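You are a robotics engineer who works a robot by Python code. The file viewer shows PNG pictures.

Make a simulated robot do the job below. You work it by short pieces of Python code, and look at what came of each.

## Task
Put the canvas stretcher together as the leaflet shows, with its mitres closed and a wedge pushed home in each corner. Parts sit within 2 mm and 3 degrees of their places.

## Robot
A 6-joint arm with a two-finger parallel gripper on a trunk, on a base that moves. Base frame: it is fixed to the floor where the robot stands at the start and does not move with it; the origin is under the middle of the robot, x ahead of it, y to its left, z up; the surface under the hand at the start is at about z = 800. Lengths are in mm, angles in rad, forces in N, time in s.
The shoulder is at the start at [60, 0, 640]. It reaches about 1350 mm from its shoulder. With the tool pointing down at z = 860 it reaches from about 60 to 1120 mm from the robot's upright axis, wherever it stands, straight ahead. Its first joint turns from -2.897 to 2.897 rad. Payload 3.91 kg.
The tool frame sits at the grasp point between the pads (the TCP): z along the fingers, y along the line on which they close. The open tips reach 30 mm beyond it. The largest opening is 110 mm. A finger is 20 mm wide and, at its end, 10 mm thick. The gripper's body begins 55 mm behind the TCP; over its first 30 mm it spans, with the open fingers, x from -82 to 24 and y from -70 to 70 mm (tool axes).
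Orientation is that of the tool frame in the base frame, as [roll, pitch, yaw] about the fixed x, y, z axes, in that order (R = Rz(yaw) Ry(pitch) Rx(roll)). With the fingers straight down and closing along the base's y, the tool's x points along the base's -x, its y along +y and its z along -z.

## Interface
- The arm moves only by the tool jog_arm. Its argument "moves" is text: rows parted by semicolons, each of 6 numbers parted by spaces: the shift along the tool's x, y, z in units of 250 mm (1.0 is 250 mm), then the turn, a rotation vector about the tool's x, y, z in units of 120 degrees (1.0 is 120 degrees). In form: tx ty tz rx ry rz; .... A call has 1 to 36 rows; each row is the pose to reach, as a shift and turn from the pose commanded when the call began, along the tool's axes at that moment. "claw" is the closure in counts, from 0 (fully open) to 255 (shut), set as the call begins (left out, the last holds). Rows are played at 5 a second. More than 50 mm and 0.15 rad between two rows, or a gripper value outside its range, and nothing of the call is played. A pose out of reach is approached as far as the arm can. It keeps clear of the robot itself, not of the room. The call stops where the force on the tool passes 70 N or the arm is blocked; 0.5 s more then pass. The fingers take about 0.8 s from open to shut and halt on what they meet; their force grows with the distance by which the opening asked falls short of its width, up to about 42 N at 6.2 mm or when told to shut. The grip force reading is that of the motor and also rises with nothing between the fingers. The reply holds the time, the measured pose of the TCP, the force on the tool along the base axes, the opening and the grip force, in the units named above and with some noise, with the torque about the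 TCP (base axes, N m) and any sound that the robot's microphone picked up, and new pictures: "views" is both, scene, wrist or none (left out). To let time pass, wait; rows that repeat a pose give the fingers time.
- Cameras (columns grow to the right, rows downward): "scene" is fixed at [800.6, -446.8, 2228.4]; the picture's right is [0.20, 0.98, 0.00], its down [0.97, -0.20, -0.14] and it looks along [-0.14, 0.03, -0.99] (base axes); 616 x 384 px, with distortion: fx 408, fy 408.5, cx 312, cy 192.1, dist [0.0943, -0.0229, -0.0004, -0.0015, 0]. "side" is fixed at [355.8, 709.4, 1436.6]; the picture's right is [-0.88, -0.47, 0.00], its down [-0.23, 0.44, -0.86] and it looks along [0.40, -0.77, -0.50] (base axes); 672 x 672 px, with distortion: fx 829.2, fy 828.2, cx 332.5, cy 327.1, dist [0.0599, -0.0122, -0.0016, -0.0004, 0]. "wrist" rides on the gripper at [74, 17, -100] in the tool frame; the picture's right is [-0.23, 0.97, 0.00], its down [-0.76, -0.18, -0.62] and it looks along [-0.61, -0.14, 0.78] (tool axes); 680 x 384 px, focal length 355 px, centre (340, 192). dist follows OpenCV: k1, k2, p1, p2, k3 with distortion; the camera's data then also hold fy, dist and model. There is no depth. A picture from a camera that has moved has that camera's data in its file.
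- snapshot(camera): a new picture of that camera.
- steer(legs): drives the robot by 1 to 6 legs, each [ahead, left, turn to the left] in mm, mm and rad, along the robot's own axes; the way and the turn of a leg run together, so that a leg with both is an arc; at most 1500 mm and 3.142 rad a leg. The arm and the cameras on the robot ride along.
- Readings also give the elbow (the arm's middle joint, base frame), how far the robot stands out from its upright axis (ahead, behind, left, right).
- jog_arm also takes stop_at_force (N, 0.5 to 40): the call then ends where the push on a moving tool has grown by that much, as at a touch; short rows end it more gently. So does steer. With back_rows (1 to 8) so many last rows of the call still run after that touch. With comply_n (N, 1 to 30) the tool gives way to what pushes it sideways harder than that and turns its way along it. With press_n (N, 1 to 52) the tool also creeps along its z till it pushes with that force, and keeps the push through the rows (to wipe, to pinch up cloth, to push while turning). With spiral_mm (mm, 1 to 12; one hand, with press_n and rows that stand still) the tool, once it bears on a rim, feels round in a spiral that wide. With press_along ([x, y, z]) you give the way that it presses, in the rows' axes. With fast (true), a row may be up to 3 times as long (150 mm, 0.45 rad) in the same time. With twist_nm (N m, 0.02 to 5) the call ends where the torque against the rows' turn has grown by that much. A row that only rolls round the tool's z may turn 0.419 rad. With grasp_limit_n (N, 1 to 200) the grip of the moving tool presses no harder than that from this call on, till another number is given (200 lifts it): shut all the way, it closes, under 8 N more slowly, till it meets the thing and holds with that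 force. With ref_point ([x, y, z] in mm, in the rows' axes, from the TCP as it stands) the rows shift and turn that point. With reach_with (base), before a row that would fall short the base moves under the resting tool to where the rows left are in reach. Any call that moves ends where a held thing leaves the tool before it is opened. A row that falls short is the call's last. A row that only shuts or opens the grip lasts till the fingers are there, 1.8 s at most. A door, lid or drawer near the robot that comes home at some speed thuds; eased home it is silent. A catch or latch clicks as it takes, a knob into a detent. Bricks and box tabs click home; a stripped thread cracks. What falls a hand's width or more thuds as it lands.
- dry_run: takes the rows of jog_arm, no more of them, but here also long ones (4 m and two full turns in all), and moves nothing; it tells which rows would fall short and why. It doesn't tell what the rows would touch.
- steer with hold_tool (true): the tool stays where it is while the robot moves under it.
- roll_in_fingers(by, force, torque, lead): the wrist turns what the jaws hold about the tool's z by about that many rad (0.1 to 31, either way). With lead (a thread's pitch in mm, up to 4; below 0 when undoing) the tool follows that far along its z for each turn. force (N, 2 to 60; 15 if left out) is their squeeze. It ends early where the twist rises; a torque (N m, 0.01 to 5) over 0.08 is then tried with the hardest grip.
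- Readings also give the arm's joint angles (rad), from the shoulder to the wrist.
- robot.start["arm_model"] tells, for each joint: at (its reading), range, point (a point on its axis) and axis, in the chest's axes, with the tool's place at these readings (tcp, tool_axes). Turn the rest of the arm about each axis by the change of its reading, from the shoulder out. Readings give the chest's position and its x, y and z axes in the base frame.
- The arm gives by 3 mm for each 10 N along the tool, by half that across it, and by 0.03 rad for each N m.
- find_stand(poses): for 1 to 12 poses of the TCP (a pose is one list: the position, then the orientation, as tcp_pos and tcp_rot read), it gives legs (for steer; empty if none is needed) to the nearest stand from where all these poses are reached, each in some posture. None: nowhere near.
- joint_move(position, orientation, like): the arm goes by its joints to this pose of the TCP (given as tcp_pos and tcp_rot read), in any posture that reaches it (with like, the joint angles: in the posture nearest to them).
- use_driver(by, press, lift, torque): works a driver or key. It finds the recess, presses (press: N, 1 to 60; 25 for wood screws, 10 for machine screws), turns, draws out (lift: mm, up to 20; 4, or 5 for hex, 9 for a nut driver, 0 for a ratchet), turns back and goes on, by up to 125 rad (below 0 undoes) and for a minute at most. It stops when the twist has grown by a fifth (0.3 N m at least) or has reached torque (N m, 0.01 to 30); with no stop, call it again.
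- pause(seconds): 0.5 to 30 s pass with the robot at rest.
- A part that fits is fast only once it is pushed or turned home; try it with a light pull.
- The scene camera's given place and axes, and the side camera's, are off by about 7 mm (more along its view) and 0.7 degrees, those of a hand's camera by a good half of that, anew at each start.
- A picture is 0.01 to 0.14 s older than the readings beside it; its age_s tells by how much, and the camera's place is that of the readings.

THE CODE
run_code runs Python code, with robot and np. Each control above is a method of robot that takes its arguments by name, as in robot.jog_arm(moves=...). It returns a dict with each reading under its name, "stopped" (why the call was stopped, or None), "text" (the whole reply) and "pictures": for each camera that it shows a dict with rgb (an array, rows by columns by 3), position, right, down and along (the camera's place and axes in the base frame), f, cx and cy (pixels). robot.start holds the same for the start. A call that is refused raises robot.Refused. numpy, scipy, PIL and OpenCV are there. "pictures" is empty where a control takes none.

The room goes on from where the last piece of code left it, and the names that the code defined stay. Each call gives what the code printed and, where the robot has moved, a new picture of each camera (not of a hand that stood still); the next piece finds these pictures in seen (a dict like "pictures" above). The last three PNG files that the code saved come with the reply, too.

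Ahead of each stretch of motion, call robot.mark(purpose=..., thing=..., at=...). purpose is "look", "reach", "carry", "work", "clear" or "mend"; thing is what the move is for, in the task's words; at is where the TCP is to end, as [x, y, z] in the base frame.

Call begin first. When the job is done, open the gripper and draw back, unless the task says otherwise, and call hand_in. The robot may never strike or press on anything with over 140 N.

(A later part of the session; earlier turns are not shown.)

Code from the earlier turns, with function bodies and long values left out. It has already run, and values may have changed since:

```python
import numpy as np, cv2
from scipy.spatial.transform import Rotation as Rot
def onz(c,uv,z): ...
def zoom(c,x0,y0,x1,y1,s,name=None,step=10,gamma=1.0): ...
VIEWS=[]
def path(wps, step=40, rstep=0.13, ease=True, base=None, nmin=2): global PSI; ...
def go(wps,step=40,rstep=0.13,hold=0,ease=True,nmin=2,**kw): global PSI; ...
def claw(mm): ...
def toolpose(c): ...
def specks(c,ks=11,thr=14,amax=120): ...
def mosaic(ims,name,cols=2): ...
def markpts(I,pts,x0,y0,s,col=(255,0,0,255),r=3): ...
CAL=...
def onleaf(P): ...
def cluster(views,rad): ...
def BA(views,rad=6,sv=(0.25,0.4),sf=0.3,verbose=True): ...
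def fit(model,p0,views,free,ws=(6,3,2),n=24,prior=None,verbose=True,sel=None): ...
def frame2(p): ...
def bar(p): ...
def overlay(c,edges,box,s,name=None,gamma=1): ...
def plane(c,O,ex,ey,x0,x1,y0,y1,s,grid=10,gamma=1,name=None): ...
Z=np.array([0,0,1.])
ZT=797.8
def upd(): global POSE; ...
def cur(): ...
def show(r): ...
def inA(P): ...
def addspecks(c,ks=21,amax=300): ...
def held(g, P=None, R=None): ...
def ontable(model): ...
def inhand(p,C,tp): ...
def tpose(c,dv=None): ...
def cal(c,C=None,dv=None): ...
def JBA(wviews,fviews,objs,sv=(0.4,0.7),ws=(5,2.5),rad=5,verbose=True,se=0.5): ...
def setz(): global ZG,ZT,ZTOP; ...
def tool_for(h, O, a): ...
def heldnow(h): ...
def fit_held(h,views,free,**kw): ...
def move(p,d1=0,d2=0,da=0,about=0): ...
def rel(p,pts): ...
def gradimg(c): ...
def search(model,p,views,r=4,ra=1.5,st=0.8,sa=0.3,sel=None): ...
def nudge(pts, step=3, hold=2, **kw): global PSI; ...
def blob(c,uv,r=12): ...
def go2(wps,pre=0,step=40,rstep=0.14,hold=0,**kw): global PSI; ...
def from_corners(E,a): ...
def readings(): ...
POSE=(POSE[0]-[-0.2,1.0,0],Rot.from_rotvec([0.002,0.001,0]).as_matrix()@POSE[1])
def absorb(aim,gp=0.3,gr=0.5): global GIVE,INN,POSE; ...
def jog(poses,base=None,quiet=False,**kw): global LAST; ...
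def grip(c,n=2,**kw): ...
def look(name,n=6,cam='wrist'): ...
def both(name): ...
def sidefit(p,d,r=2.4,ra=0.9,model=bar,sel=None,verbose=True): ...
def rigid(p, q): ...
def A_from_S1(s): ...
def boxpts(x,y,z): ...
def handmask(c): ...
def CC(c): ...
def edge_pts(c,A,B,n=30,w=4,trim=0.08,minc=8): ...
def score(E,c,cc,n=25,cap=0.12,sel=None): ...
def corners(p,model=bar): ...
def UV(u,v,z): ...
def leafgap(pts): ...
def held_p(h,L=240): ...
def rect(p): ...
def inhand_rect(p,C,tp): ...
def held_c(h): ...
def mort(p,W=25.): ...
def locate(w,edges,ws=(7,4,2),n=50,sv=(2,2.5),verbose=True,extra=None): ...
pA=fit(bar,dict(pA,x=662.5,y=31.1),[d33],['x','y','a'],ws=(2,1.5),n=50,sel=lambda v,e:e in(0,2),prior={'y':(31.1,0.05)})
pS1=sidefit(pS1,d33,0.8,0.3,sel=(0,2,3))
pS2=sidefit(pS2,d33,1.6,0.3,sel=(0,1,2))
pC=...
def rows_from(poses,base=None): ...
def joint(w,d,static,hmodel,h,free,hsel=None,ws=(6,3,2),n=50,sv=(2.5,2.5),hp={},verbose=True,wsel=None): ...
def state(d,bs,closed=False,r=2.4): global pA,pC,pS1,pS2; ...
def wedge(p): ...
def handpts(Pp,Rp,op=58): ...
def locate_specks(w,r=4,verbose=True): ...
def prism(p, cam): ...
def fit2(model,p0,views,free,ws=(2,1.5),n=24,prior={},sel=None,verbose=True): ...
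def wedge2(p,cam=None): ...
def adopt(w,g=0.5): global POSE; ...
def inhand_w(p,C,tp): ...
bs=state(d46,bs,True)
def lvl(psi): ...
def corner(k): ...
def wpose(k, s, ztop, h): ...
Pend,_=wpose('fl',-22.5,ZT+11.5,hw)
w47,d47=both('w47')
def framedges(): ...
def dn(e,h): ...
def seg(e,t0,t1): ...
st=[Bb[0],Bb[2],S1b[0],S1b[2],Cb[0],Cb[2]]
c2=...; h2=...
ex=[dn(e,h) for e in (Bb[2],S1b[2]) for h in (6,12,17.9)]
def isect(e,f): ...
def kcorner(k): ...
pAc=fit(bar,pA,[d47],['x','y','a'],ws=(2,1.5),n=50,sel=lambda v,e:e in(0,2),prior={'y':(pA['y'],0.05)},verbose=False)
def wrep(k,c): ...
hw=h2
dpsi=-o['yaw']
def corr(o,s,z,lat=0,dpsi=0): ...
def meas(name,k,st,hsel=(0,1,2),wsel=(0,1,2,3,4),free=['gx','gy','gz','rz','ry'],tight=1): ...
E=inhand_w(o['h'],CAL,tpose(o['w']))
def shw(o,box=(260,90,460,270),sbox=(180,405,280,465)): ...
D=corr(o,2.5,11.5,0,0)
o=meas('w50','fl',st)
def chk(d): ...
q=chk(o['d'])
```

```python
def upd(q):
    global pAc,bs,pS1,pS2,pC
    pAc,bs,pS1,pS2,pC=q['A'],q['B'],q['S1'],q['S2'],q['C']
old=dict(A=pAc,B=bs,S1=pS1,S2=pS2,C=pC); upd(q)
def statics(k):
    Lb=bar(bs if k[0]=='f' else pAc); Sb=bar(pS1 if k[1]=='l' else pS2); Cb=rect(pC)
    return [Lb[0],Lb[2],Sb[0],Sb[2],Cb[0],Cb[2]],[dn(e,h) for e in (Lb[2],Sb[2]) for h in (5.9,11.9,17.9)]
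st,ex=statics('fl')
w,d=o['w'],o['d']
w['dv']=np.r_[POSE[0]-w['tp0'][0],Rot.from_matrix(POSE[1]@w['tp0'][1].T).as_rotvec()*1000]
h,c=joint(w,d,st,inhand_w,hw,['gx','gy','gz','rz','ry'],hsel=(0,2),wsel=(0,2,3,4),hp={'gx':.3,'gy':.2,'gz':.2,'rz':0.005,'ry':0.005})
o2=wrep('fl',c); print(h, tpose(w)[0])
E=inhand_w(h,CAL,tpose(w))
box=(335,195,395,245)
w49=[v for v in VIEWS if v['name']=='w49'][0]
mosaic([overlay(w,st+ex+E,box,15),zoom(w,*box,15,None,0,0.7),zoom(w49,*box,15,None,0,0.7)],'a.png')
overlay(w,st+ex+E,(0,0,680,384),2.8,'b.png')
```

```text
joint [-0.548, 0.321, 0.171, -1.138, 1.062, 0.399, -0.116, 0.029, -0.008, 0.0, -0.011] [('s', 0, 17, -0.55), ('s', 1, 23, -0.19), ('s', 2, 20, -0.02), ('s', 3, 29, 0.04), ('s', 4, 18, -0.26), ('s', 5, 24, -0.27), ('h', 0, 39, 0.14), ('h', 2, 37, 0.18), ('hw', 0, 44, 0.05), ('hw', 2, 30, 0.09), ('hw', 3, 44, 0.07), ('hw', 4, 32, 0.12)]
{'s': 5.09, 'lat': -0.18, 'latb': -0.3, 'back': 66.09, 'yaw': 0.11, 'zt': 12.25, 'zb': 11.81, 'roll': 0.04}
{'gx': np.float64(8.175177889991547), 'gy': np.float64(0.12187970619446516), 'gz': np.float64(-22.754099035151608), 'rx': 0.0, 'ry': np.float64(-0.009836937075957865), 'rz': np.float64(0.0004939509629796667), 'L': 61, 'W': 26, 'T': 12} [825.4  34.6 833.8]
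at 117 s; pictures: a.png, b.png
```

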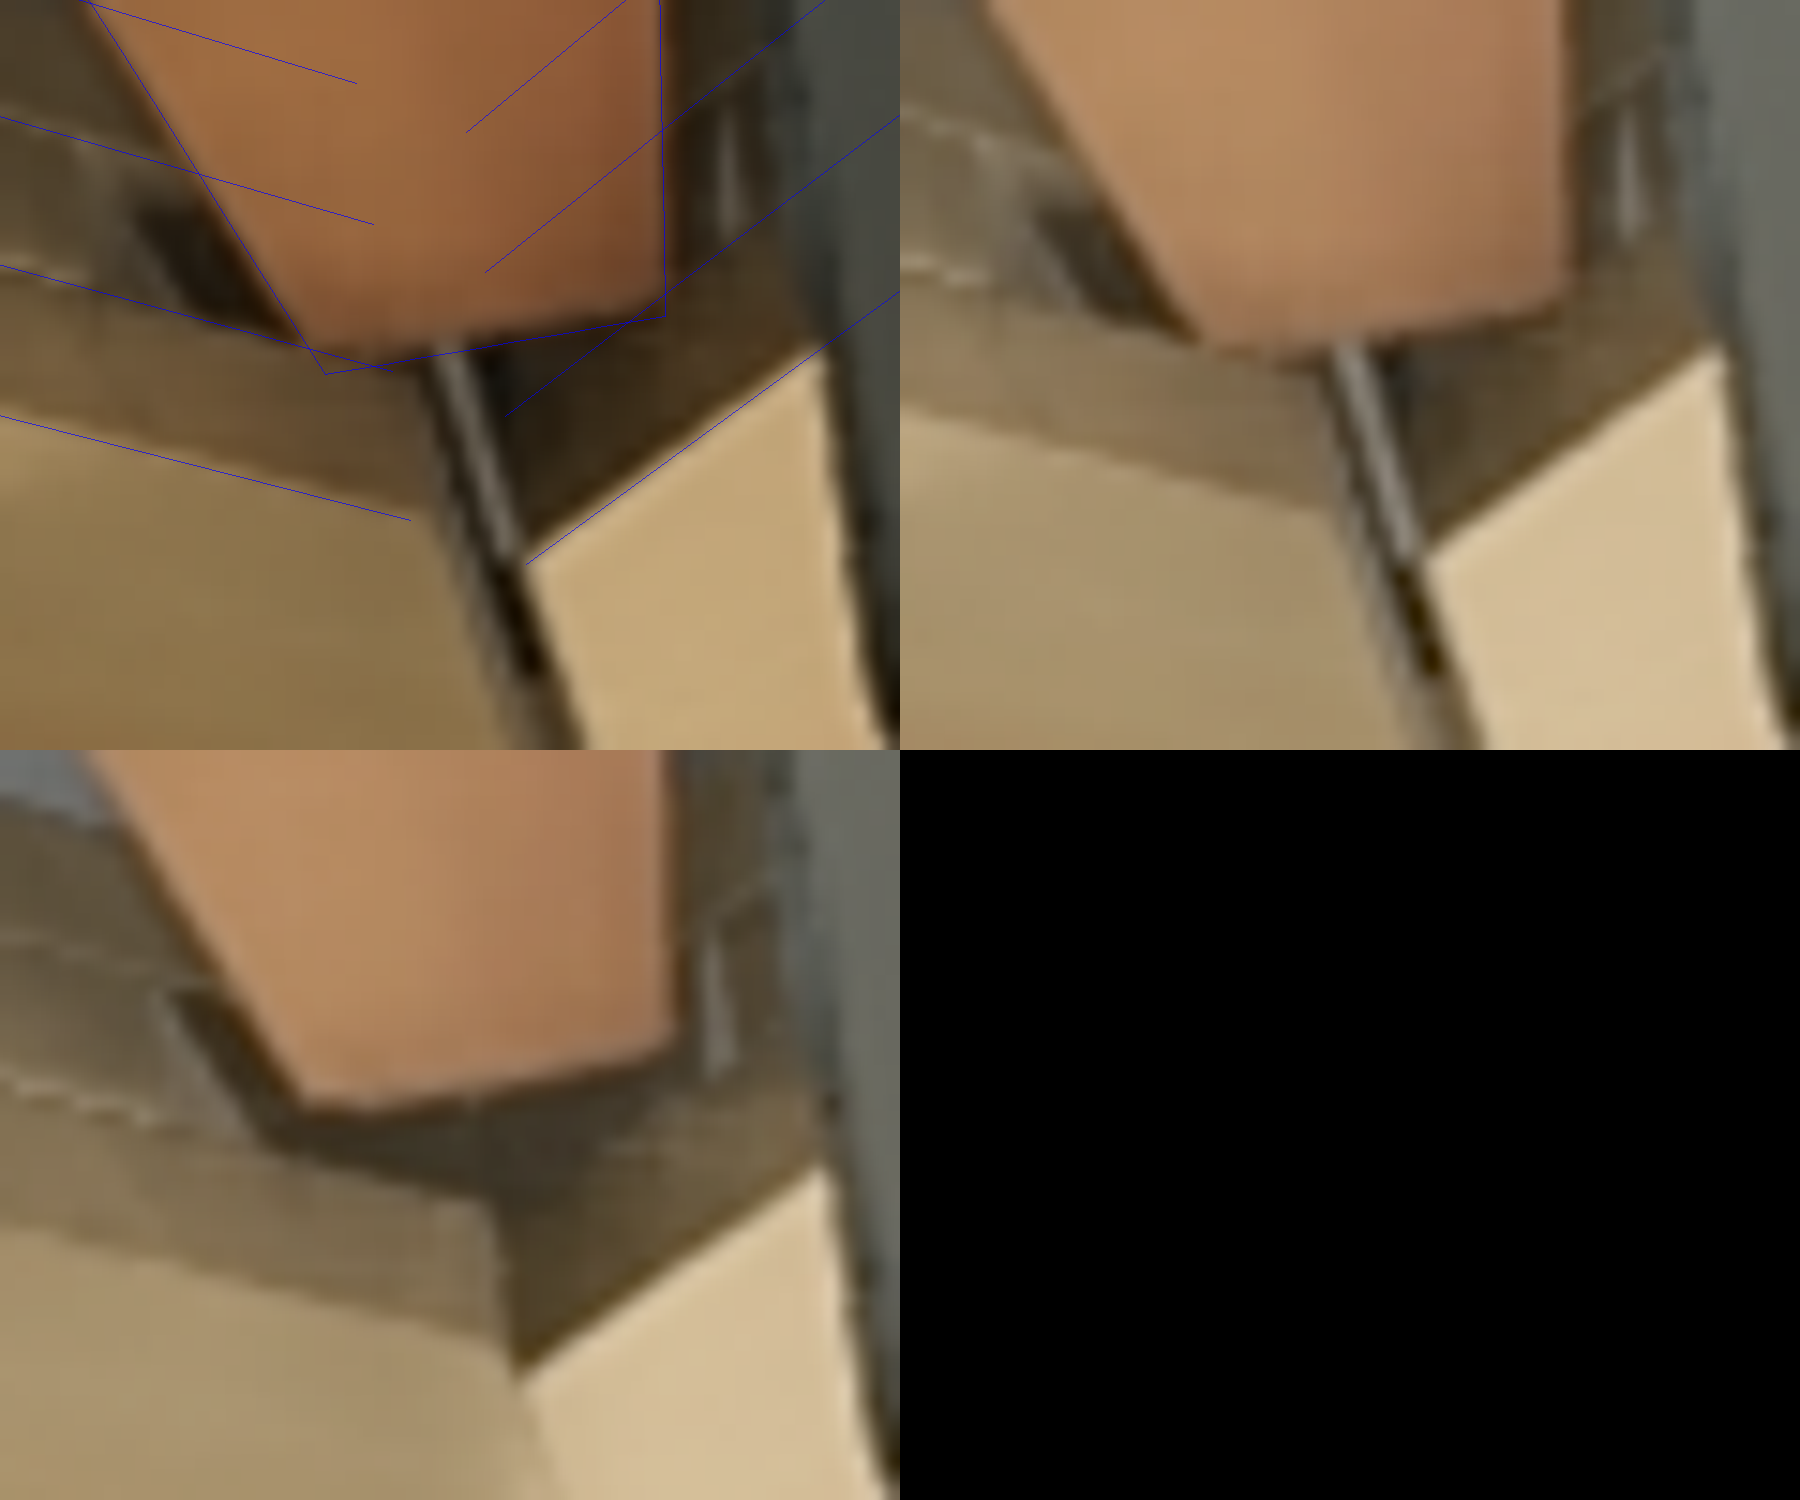

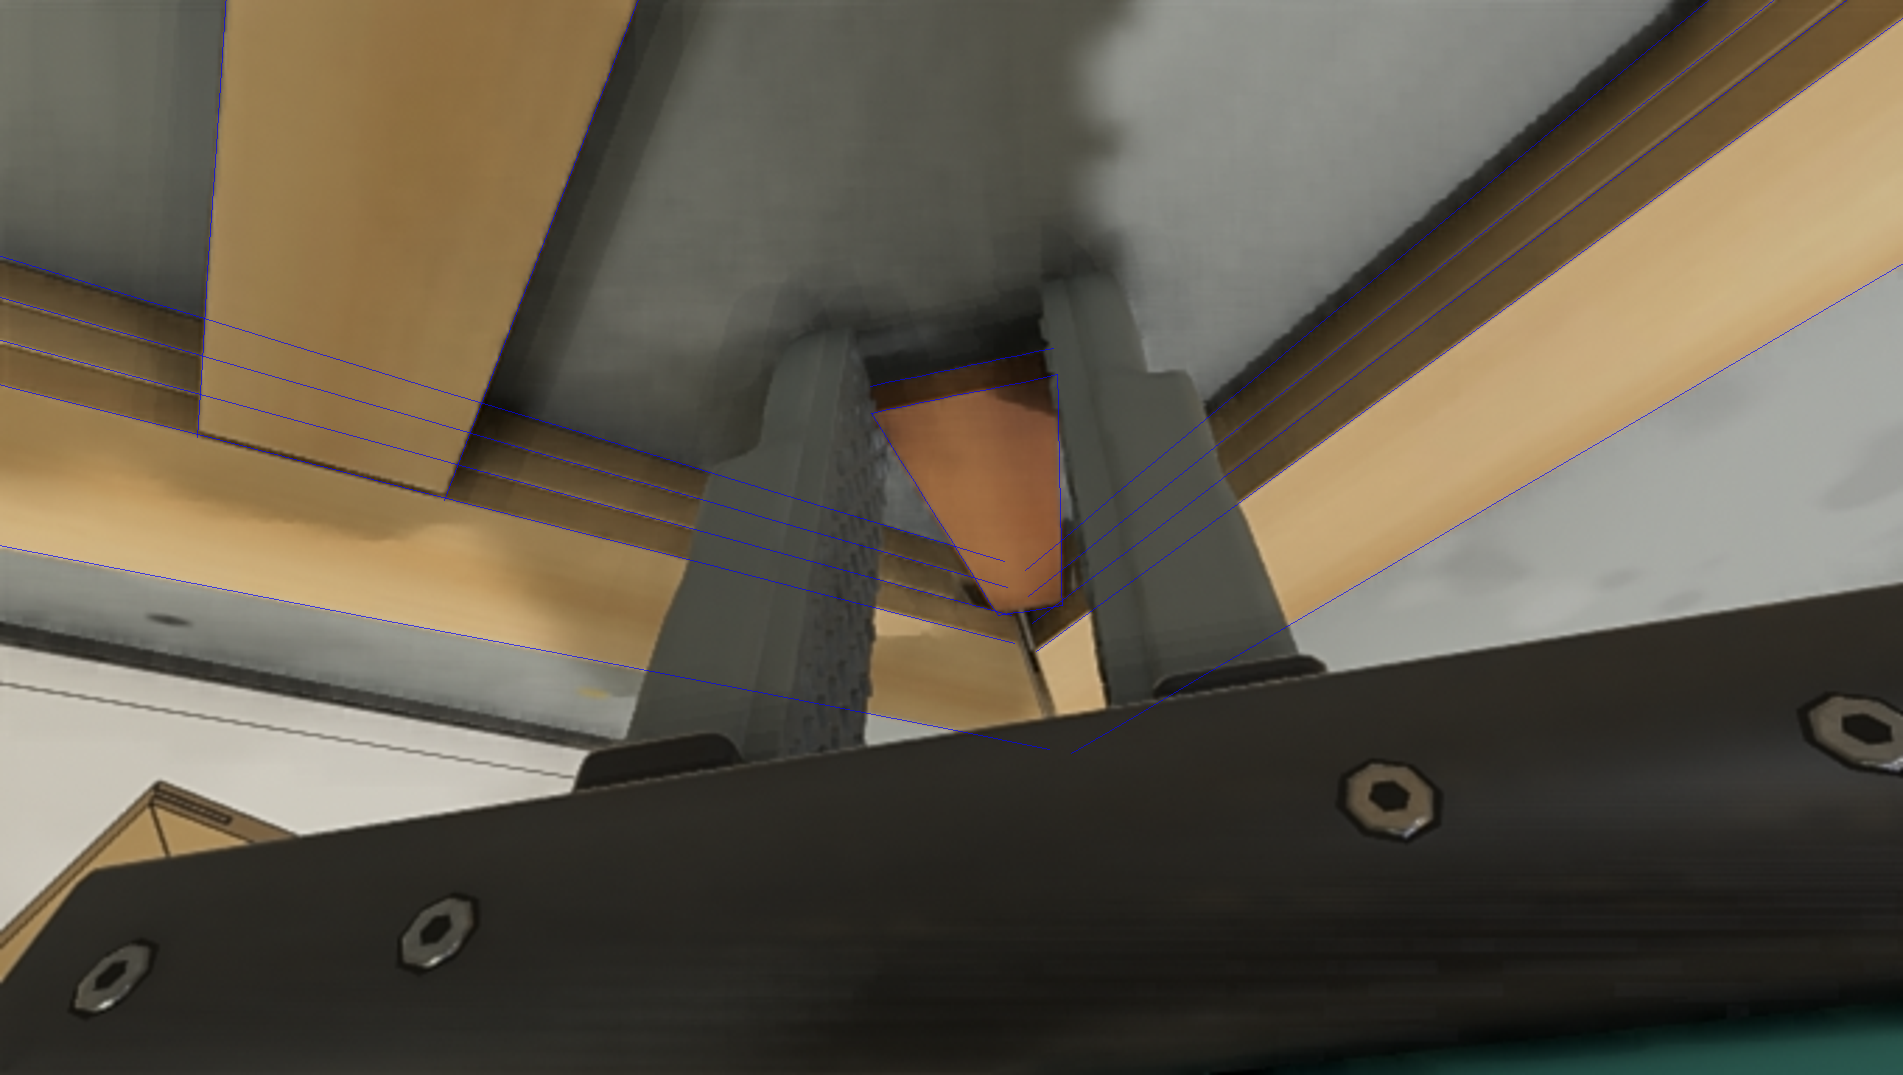

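```python
o['h']=h; adopt(w,0.7); hw=dict(hw,gx=8.2,ry=-0.005)
robot.mark(purpose='mend',thing='first wedge: lower its tip into the pocket',at=[float(x) for x in cur()[0]-Z*0.8])
r=nudge([(-Z*0.8,0)],step=2,hold=2)
o=meas('w51','fl',st,hsel=(0,2),wsel=(0,2,3,4))
w=o['w'];E=inhand_w(o['h'],CAL,tpose(w))
w50=[v for v in VIEWS if v['name']=='w50'][0]
mosaic([overlay(w,st+ex+E,box,15),zoom(w,*box,15,None,0,0.7),zoom(w49,*box,15,None,0,0.7),zoom(w50,*box,15,None,0,0.7)],'a.png')
```

```text
t 117.6 P [825.8  34.7 832.9] uv [764.1 315. ] psi 23.98 z-axis [0.2809, 0.1263] F [-0.5, 1.0, -0.2] T [0.0, 0.0, -0.01] op 24.4 gf 42.3 stop None
   > mean force: [-0.01, -0.5, -0.05]
   reading-aim [ 0.8  0.5 -0.1]
joint [-0.811, 0.026, 0.279, -0.291, 0.794, -0.258, -0.064, 0.034, 0.027, -0.0, -0.005] [('s', 0, 16, -0.48), ('s', 1, 23, -0.29), ('s', 2, 20, -0.03), ('s', 3, 29, 0.05), ('s', 4, 18, -0.25), ('s', 5, 24, -0.28), ('h', 0, 39, 0.16), ('h', 2, 36, 0.16), ('hw', 0, 44, 0.06), ('hw', 2, 30, 0.1), ('hw', 3, 43, 0.06), ('hw', 4, 31, 0.09)]
{'s': 5.44, 'lat': 0.07, 'latb': -0.07, 'back': 66.44, 'yaw': 0.13, 'zt': 11.74, 'zb': 11.25, 'roll': 0.03}
at 118 s; pictures: scene, wrist, side, a.png
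```

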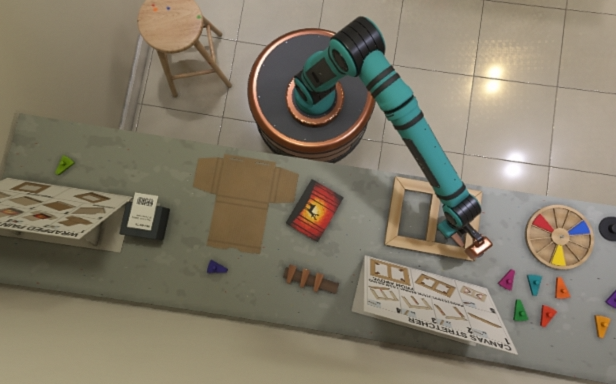

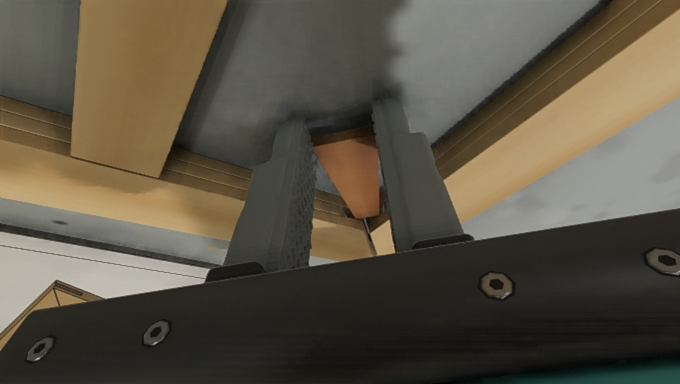

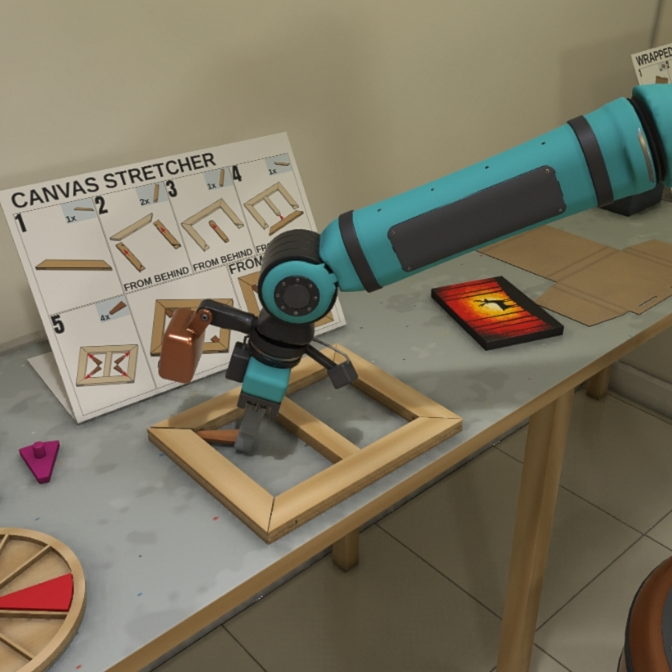

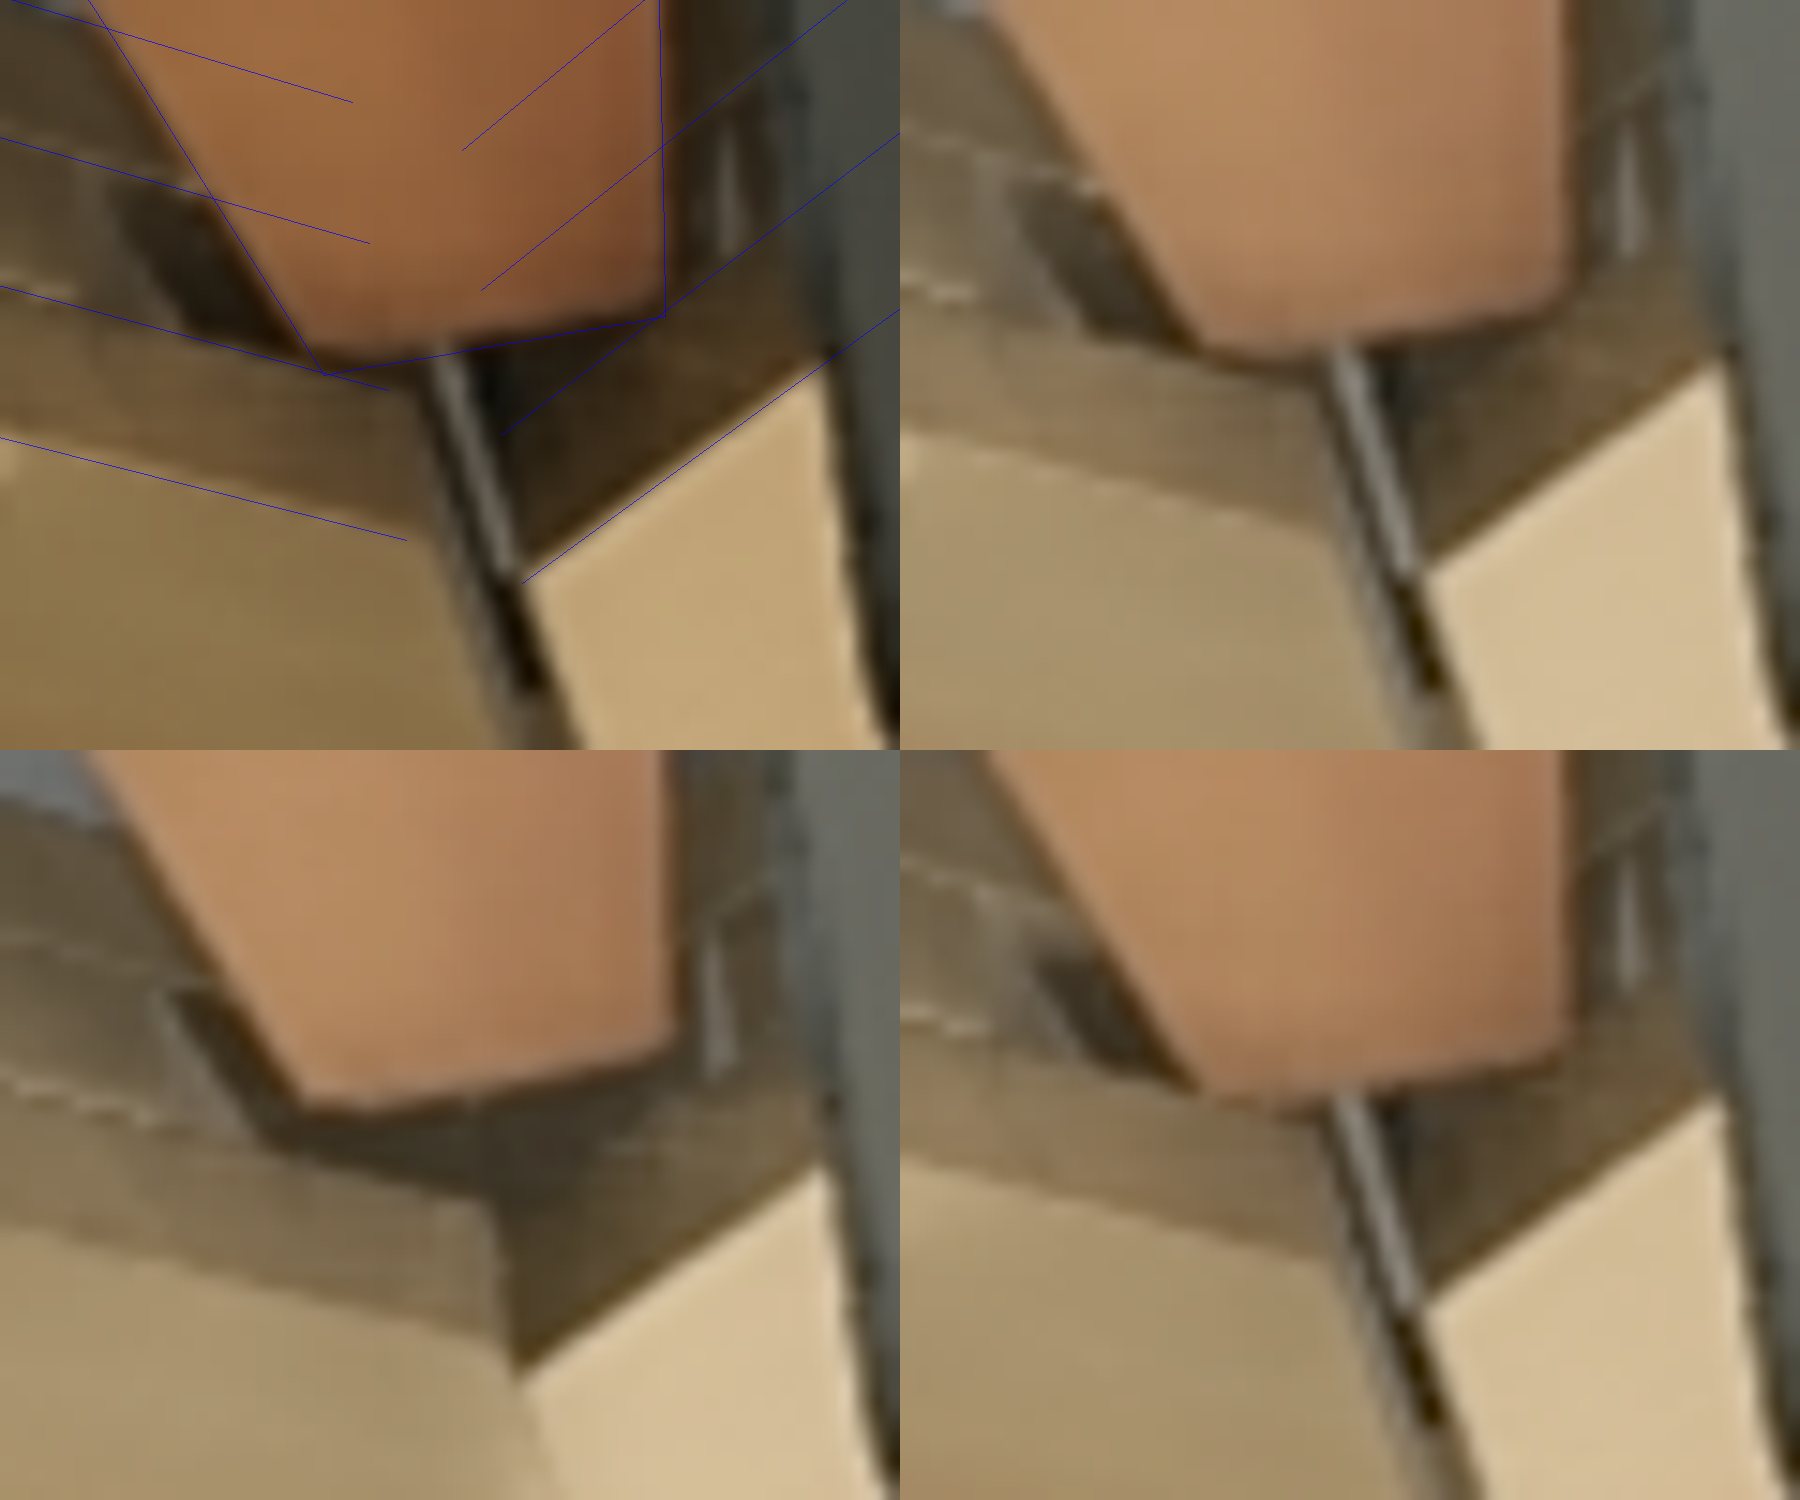

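```python
robot.mark(purpose='work',thing='push the first wedge into the far left corner',at=[float(x) for x in Pend])
adopt(o['w'],0.7)
Lk=o['L']
r=nudge([(Lk@[1,0,-0.35],0),(Lk@[4,0,-0.45],0)],step=1.5,hold=2)
def meas2(name,k,hsel=(0,2),wsel=(0,2,3,4),tight=1):
    global st,ex
    w,d=both(name); q=chk(d); upd(q); st,ex=statics(k)
    h,c=joint(w,d,st,inhand_w,hw,['gx','gy','gz','rz','ry'],hsel=hsel,wsel=wsel,hp={'gx':.3*tight,'gy':.2*tight,'gz':.2*tight,'rz':0.005*tight,'ry':0.005*tight})
    o=wrep(k,c); o.update(w=w,d=d,h=h,c=c); return o
o=meas2('w52','fl')
w=o['w'];E=inhand_w(o['h'],CAL,tpose(w))
mosaic([overlay(w,st+ex+E,box,15),zoom(w,*box,15,None,0,0.7)],'a.png')
```

```text
t 118.9 P [829.2  36.  833. ] uv [766.9 317.5] psi 23.98 z-axis [0.2806, 0.1264] F [0.5, -0.2, -0.1] T [0.01, 0.01, 0.02] op 24.4 gf 42.3 stop None
   > mean force: [-0.11, 0.3, -0.01]
   reading-aim [ 1.2 -1.   1.1]
A [-1.2 -0.4] was [-1.2 -0.4] | B [240.6 238.9] was [240.3 239. ] | S1 [150.8 154.9] was [150.8 154.6] | S2 [-151.4 -149.7] was [-151.4 -149.7] | C [-13.9 -14.3] was [-14.  -14.3] | 
joint [-0.887, -0.578, 0.368, -0.446, 0.781, -0.497, -0.059, 0.058, 0.024, -0.001, -0.004] [('s', 0, 17, -0.53), ('s', 1, 22, -0.25), ('s', 2, 20, -0.01), ('s', 3, 29, 0.04), ('s', 4, 17, -0.29), ('s', 5, 23, -0.28), ('h', 0, 38, 0.13), ('h', 2, 34, 0.18), ('hw', 0, 43, 0.04), ('hw', 2, 30, 0.12), ('hw', 3, 43, 0.07), ('hw', 4, 31, 0.14)]
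{'s': 2.45, 'lat': -0.66, 'latb': -0.73, 'back': 63.45, 'yaw': 0.07, 'zt': 11.82, 'zb': 11.42, 'roll': 0.03}
at 119 s; pictures: scene, wrist, side, a.png
```

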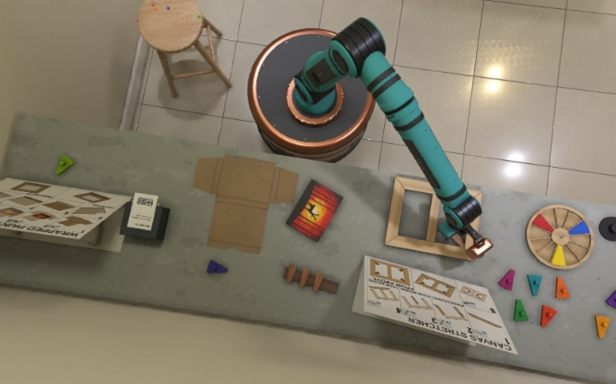

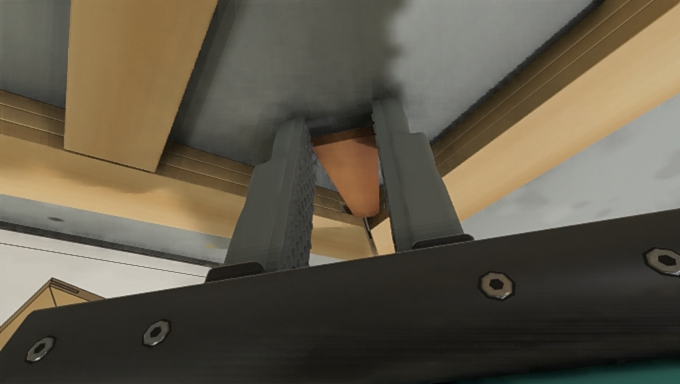

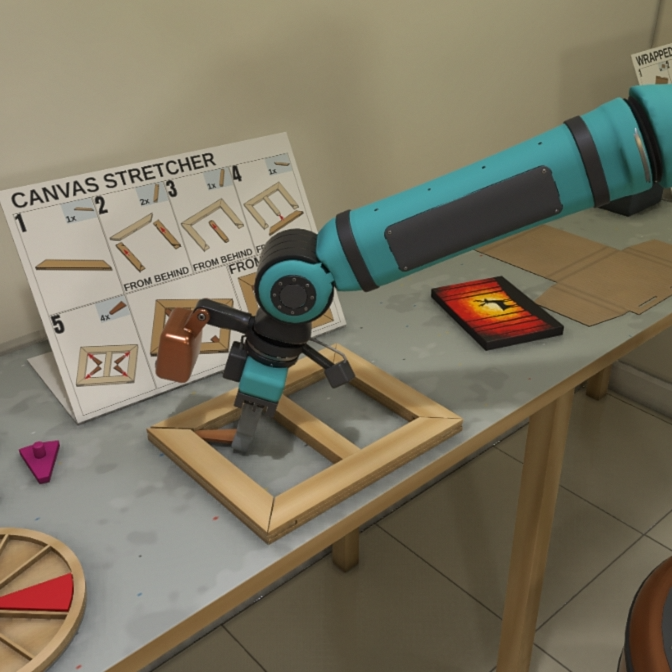

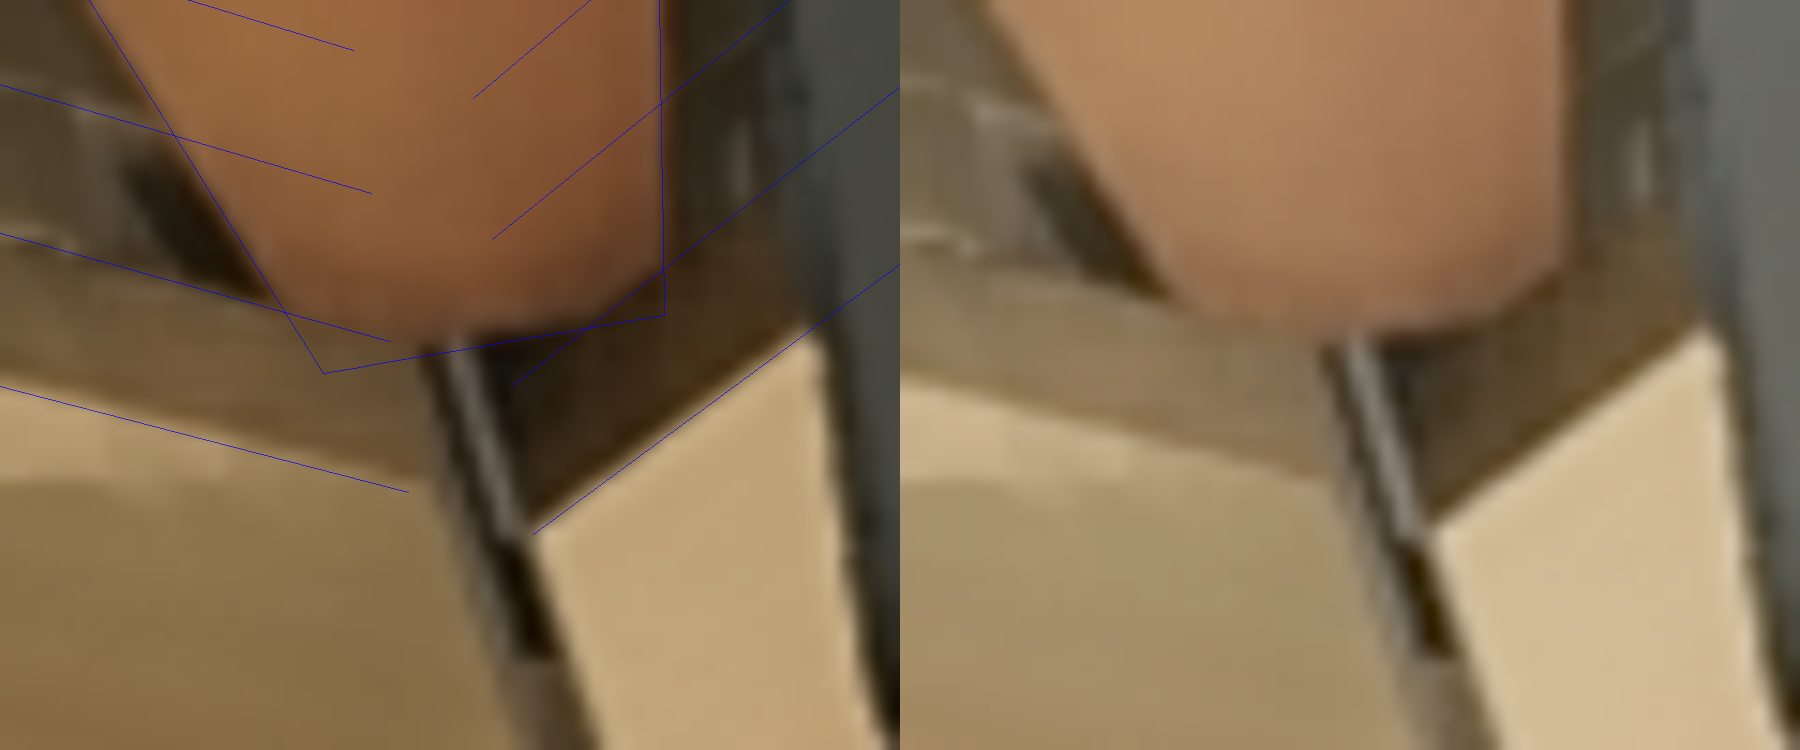

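```python
adopt(o['w'],0.7)
r=nudge([(Lk@[2,0.3,-0.45],0),(Lk@[13,0.7,-0.55],0)],step=2.5,hold=2)
o=meas2('w53','fl')
shw(o)
```

```text
t 120.6 P [841.   42.  832.9] uv [775.9 327.1] psi 23.96 z-axis [0.281, 0.1256] F [0.6, -0.9, -1.0] T [-0.03, 0.01, 0.01] op 24.4 gf 42.2 stop None
   > mean force: [-0.16, 0.02, 0.16]
   reading-aim [2.6 1.5 0.5]
A [-1.2 -0.4] was [-1.2 -0.4] | B [240.9 238.3] was [240.6 238.9] | S1 [150.8 155.1] was [150.8 154.9] | S2 [-151.3 -149.7] was [-151.4 -149.7] | C [-13.9 -14.3] was [-13.9 -14.3] | 
joint [-0.249, 0.658, -0.419, -0.878, -0.441, -2.955, -0.019, 0.18, -0.091, -0.006, -0.029] [('s', 0, 19, -0.67), ('s', 1, 21, -0.24), ('s', 2, 19, 0.04), ('s', 3, 26, 0.07), ('s', 4, 12, -0.46), ('s', 5, 18, -0.7), ('h', 0, 36, 0.09), ('h', 2, 18, 0.23), ('hw', 0, 33, -0.11), ('hw', 2, 26, 0.04), ('hw', 3, 44, -0.03), ('hw', 4, 30, 0.16)]
{'s': -11.6, 'lat': 0.53, 'latb': 0.85, 'back': 49.37, 'yaw': -0.3, 'zt': 12.37, 'zb': 10.39, 'roll': -0.01}
at 121 s; pictures: scene, wrist, side, a.png
```

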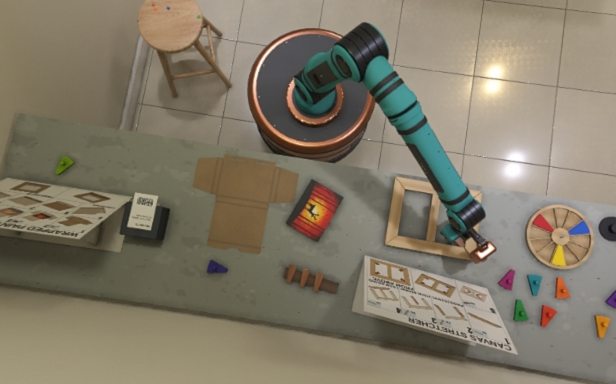

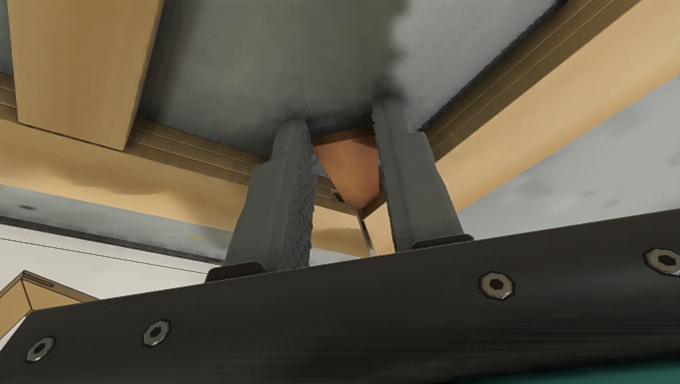

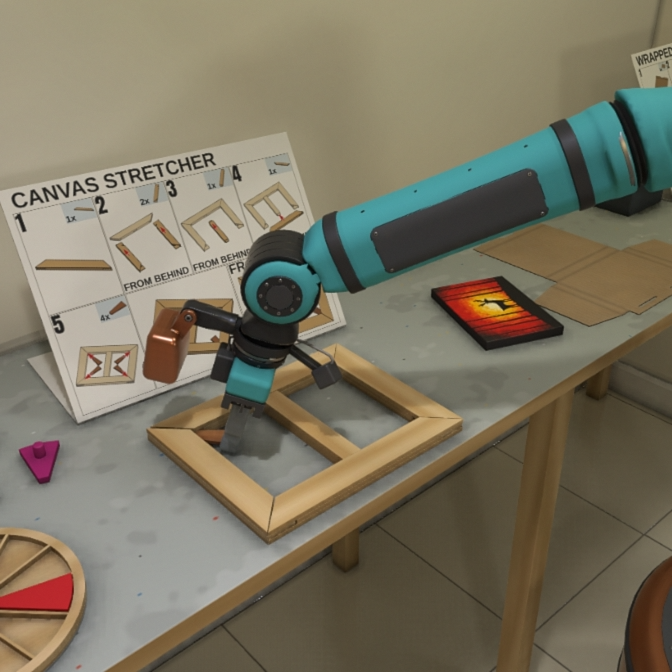

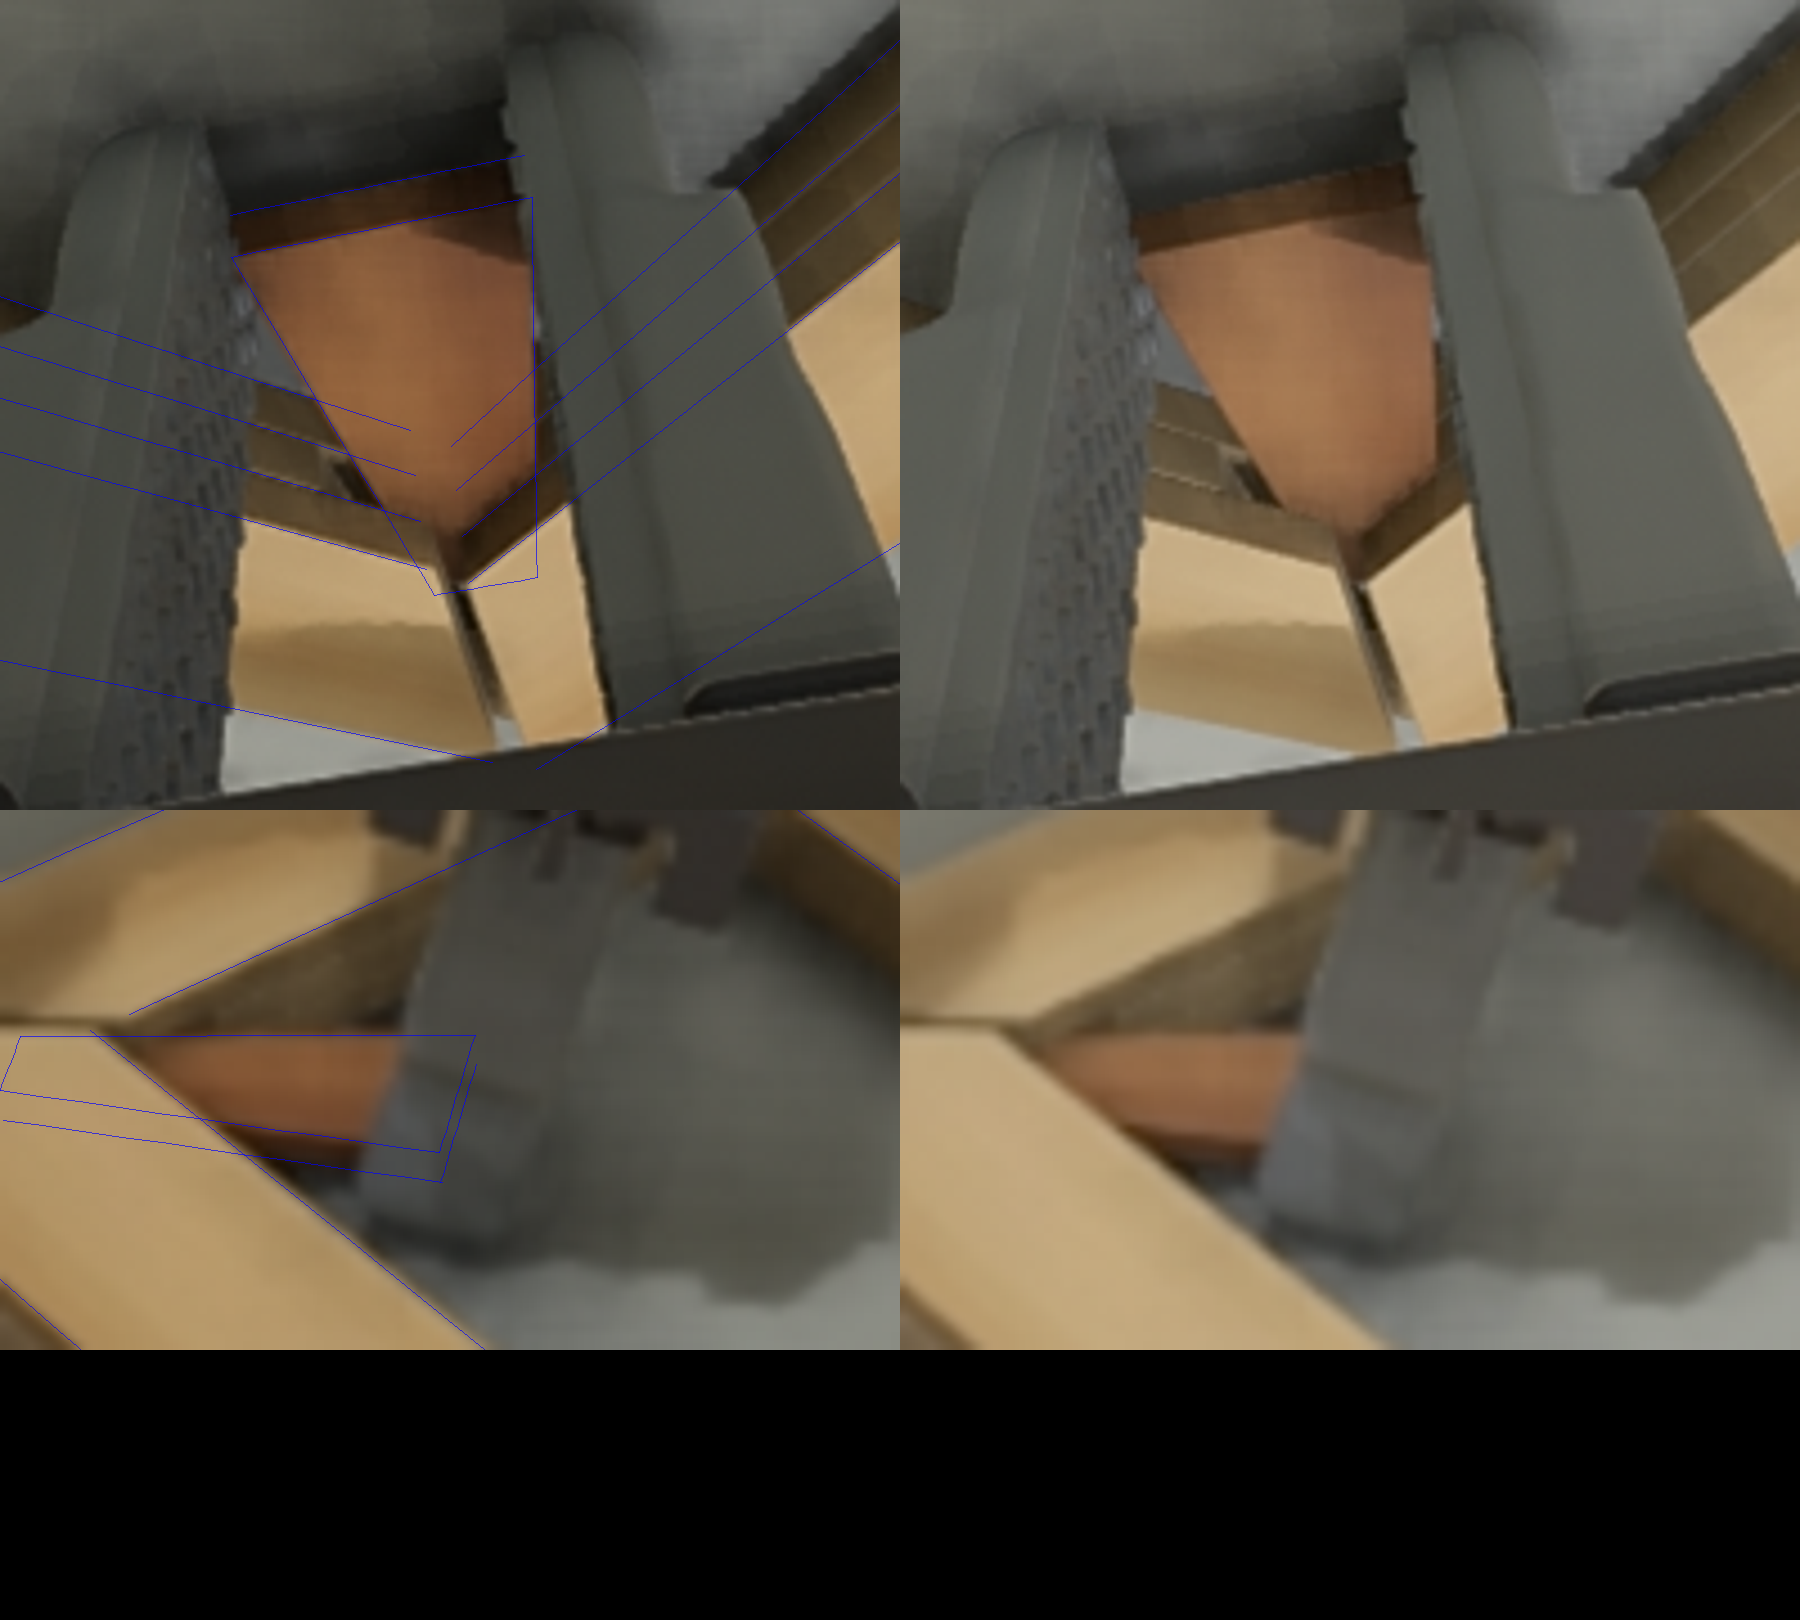

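```python
w52=[v for v in VIEWS if v['name']=='w52'][0]; w53=o['w']
K,ps=kcorner('fl'); Lk=lvl(ps)
c=CC(w52)
for uv,z in (((369.0,230.5),6),((370.5,238.5),12),((369.8,230.3),18),((363,227.0),18)):
    P=onz(c,np.array(uv),ZT+z); print(uv,z,((P-K)@Lk).round(1),rel(pA,P[None])[0].round(1))
h,c_=joint(w53,o['d'],st,inhand_w,hw,['gx','gy','rz'],hsel=(),wsel=(3,4),hp={'gx':.3,'gy':.1,'rz':0.002}); o3=wrep('fl',c_)
c=CC(w53)
mosaic([zoom(w53,340,195,390,260,14,None,5,0.7),plane(w53,K-Z*6,Lk[:,1],Lk[:,0],-25,25,-20,45,14,5,0.7)],'a.png')
```

```text
Traceback (most recent call last):
  File "code86", line 5, in <module>
    P=onz(c,np.array(uv),ZT+z); print(uv,z,((P-K)@Lk).round(1),rel(pA,P[None])[0].round(1))
                                                               ~~~^^^^^^^^^^^^
  File "code24", line 10, in rel
    O,e1,e2=frame2(p); d=pts-O; return np.c_[d@e1,d@e2,d[:,2]]
                                                       ~^^^^^
IndexError: index 2 is out of bounds for axis 1 with size 1
at 121 s; pictures: none, as the robot has not moved
```

```python
c=CC(w52)
for uv,z in (((369.0,230.5),6),((370.5,238.5),12),((369.8,230.3),18),((363,227.0),18)):
    P=np.ravel(onz(c,np.array(uv),ZT+z)); print(uv,z,((P-K)@Lk).round(1),rel(pA,P[None])[0].round(1))
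h,c_=joint(w53,o['d'],st,inhand_w,hw,['gx','gy','rz'],hsel=(),wsel=(3,4),hp={'gx':.3,'gy':.1,'rz':0.002}); o3=wrep('fl',c_)
mosaic([zoom(w53,340,195,390,260,14,None,5,0.7),plane(w53,K-Z*6,Lk[:,1],Lk[:,0],-25,25,-20,45,14,5,0.7)],'a.png')
```

```text
(369.0, 230.5) 6 [ 23.3  -2.8 -11.9] [221.  131.  -11.9]
(370.5, 238.5) 12 [21.9 -2.4 -5.9] [219.7 130.3  -5.9]
(369.8, 230.3) 18 [ 0.1 -0.5  0.1] [203.  116.1   0.1]
(363, 227.0) 18 [-4.7 -3.3  0.1] [201.6 110.7   0.1]
joint [-0.026, -0.001, 0.007, -0.068, 0.193, -0.031, -0.061, -0.0, -0.0] [('s', 0, 19, -0.64), ('s', 1, 21, -0.27), ('s', 2, 19, 0.05), ('s', 3, 26, 0.07), ('s', 4, 12, -0.36), ('s', 5, 17, -0.79), ('hw', 3, 43, 0.13), ('hw', 4, 29, -0.02)]
{'s': -11.56, 'lat': 0.67, 'latb': 0.68, 'back': 49.44, 'yaw': -0.01, 'zt': 10.71, 'zb': 10.49, 'roll': -0.01}
at 121 s; pictures: a.png
```

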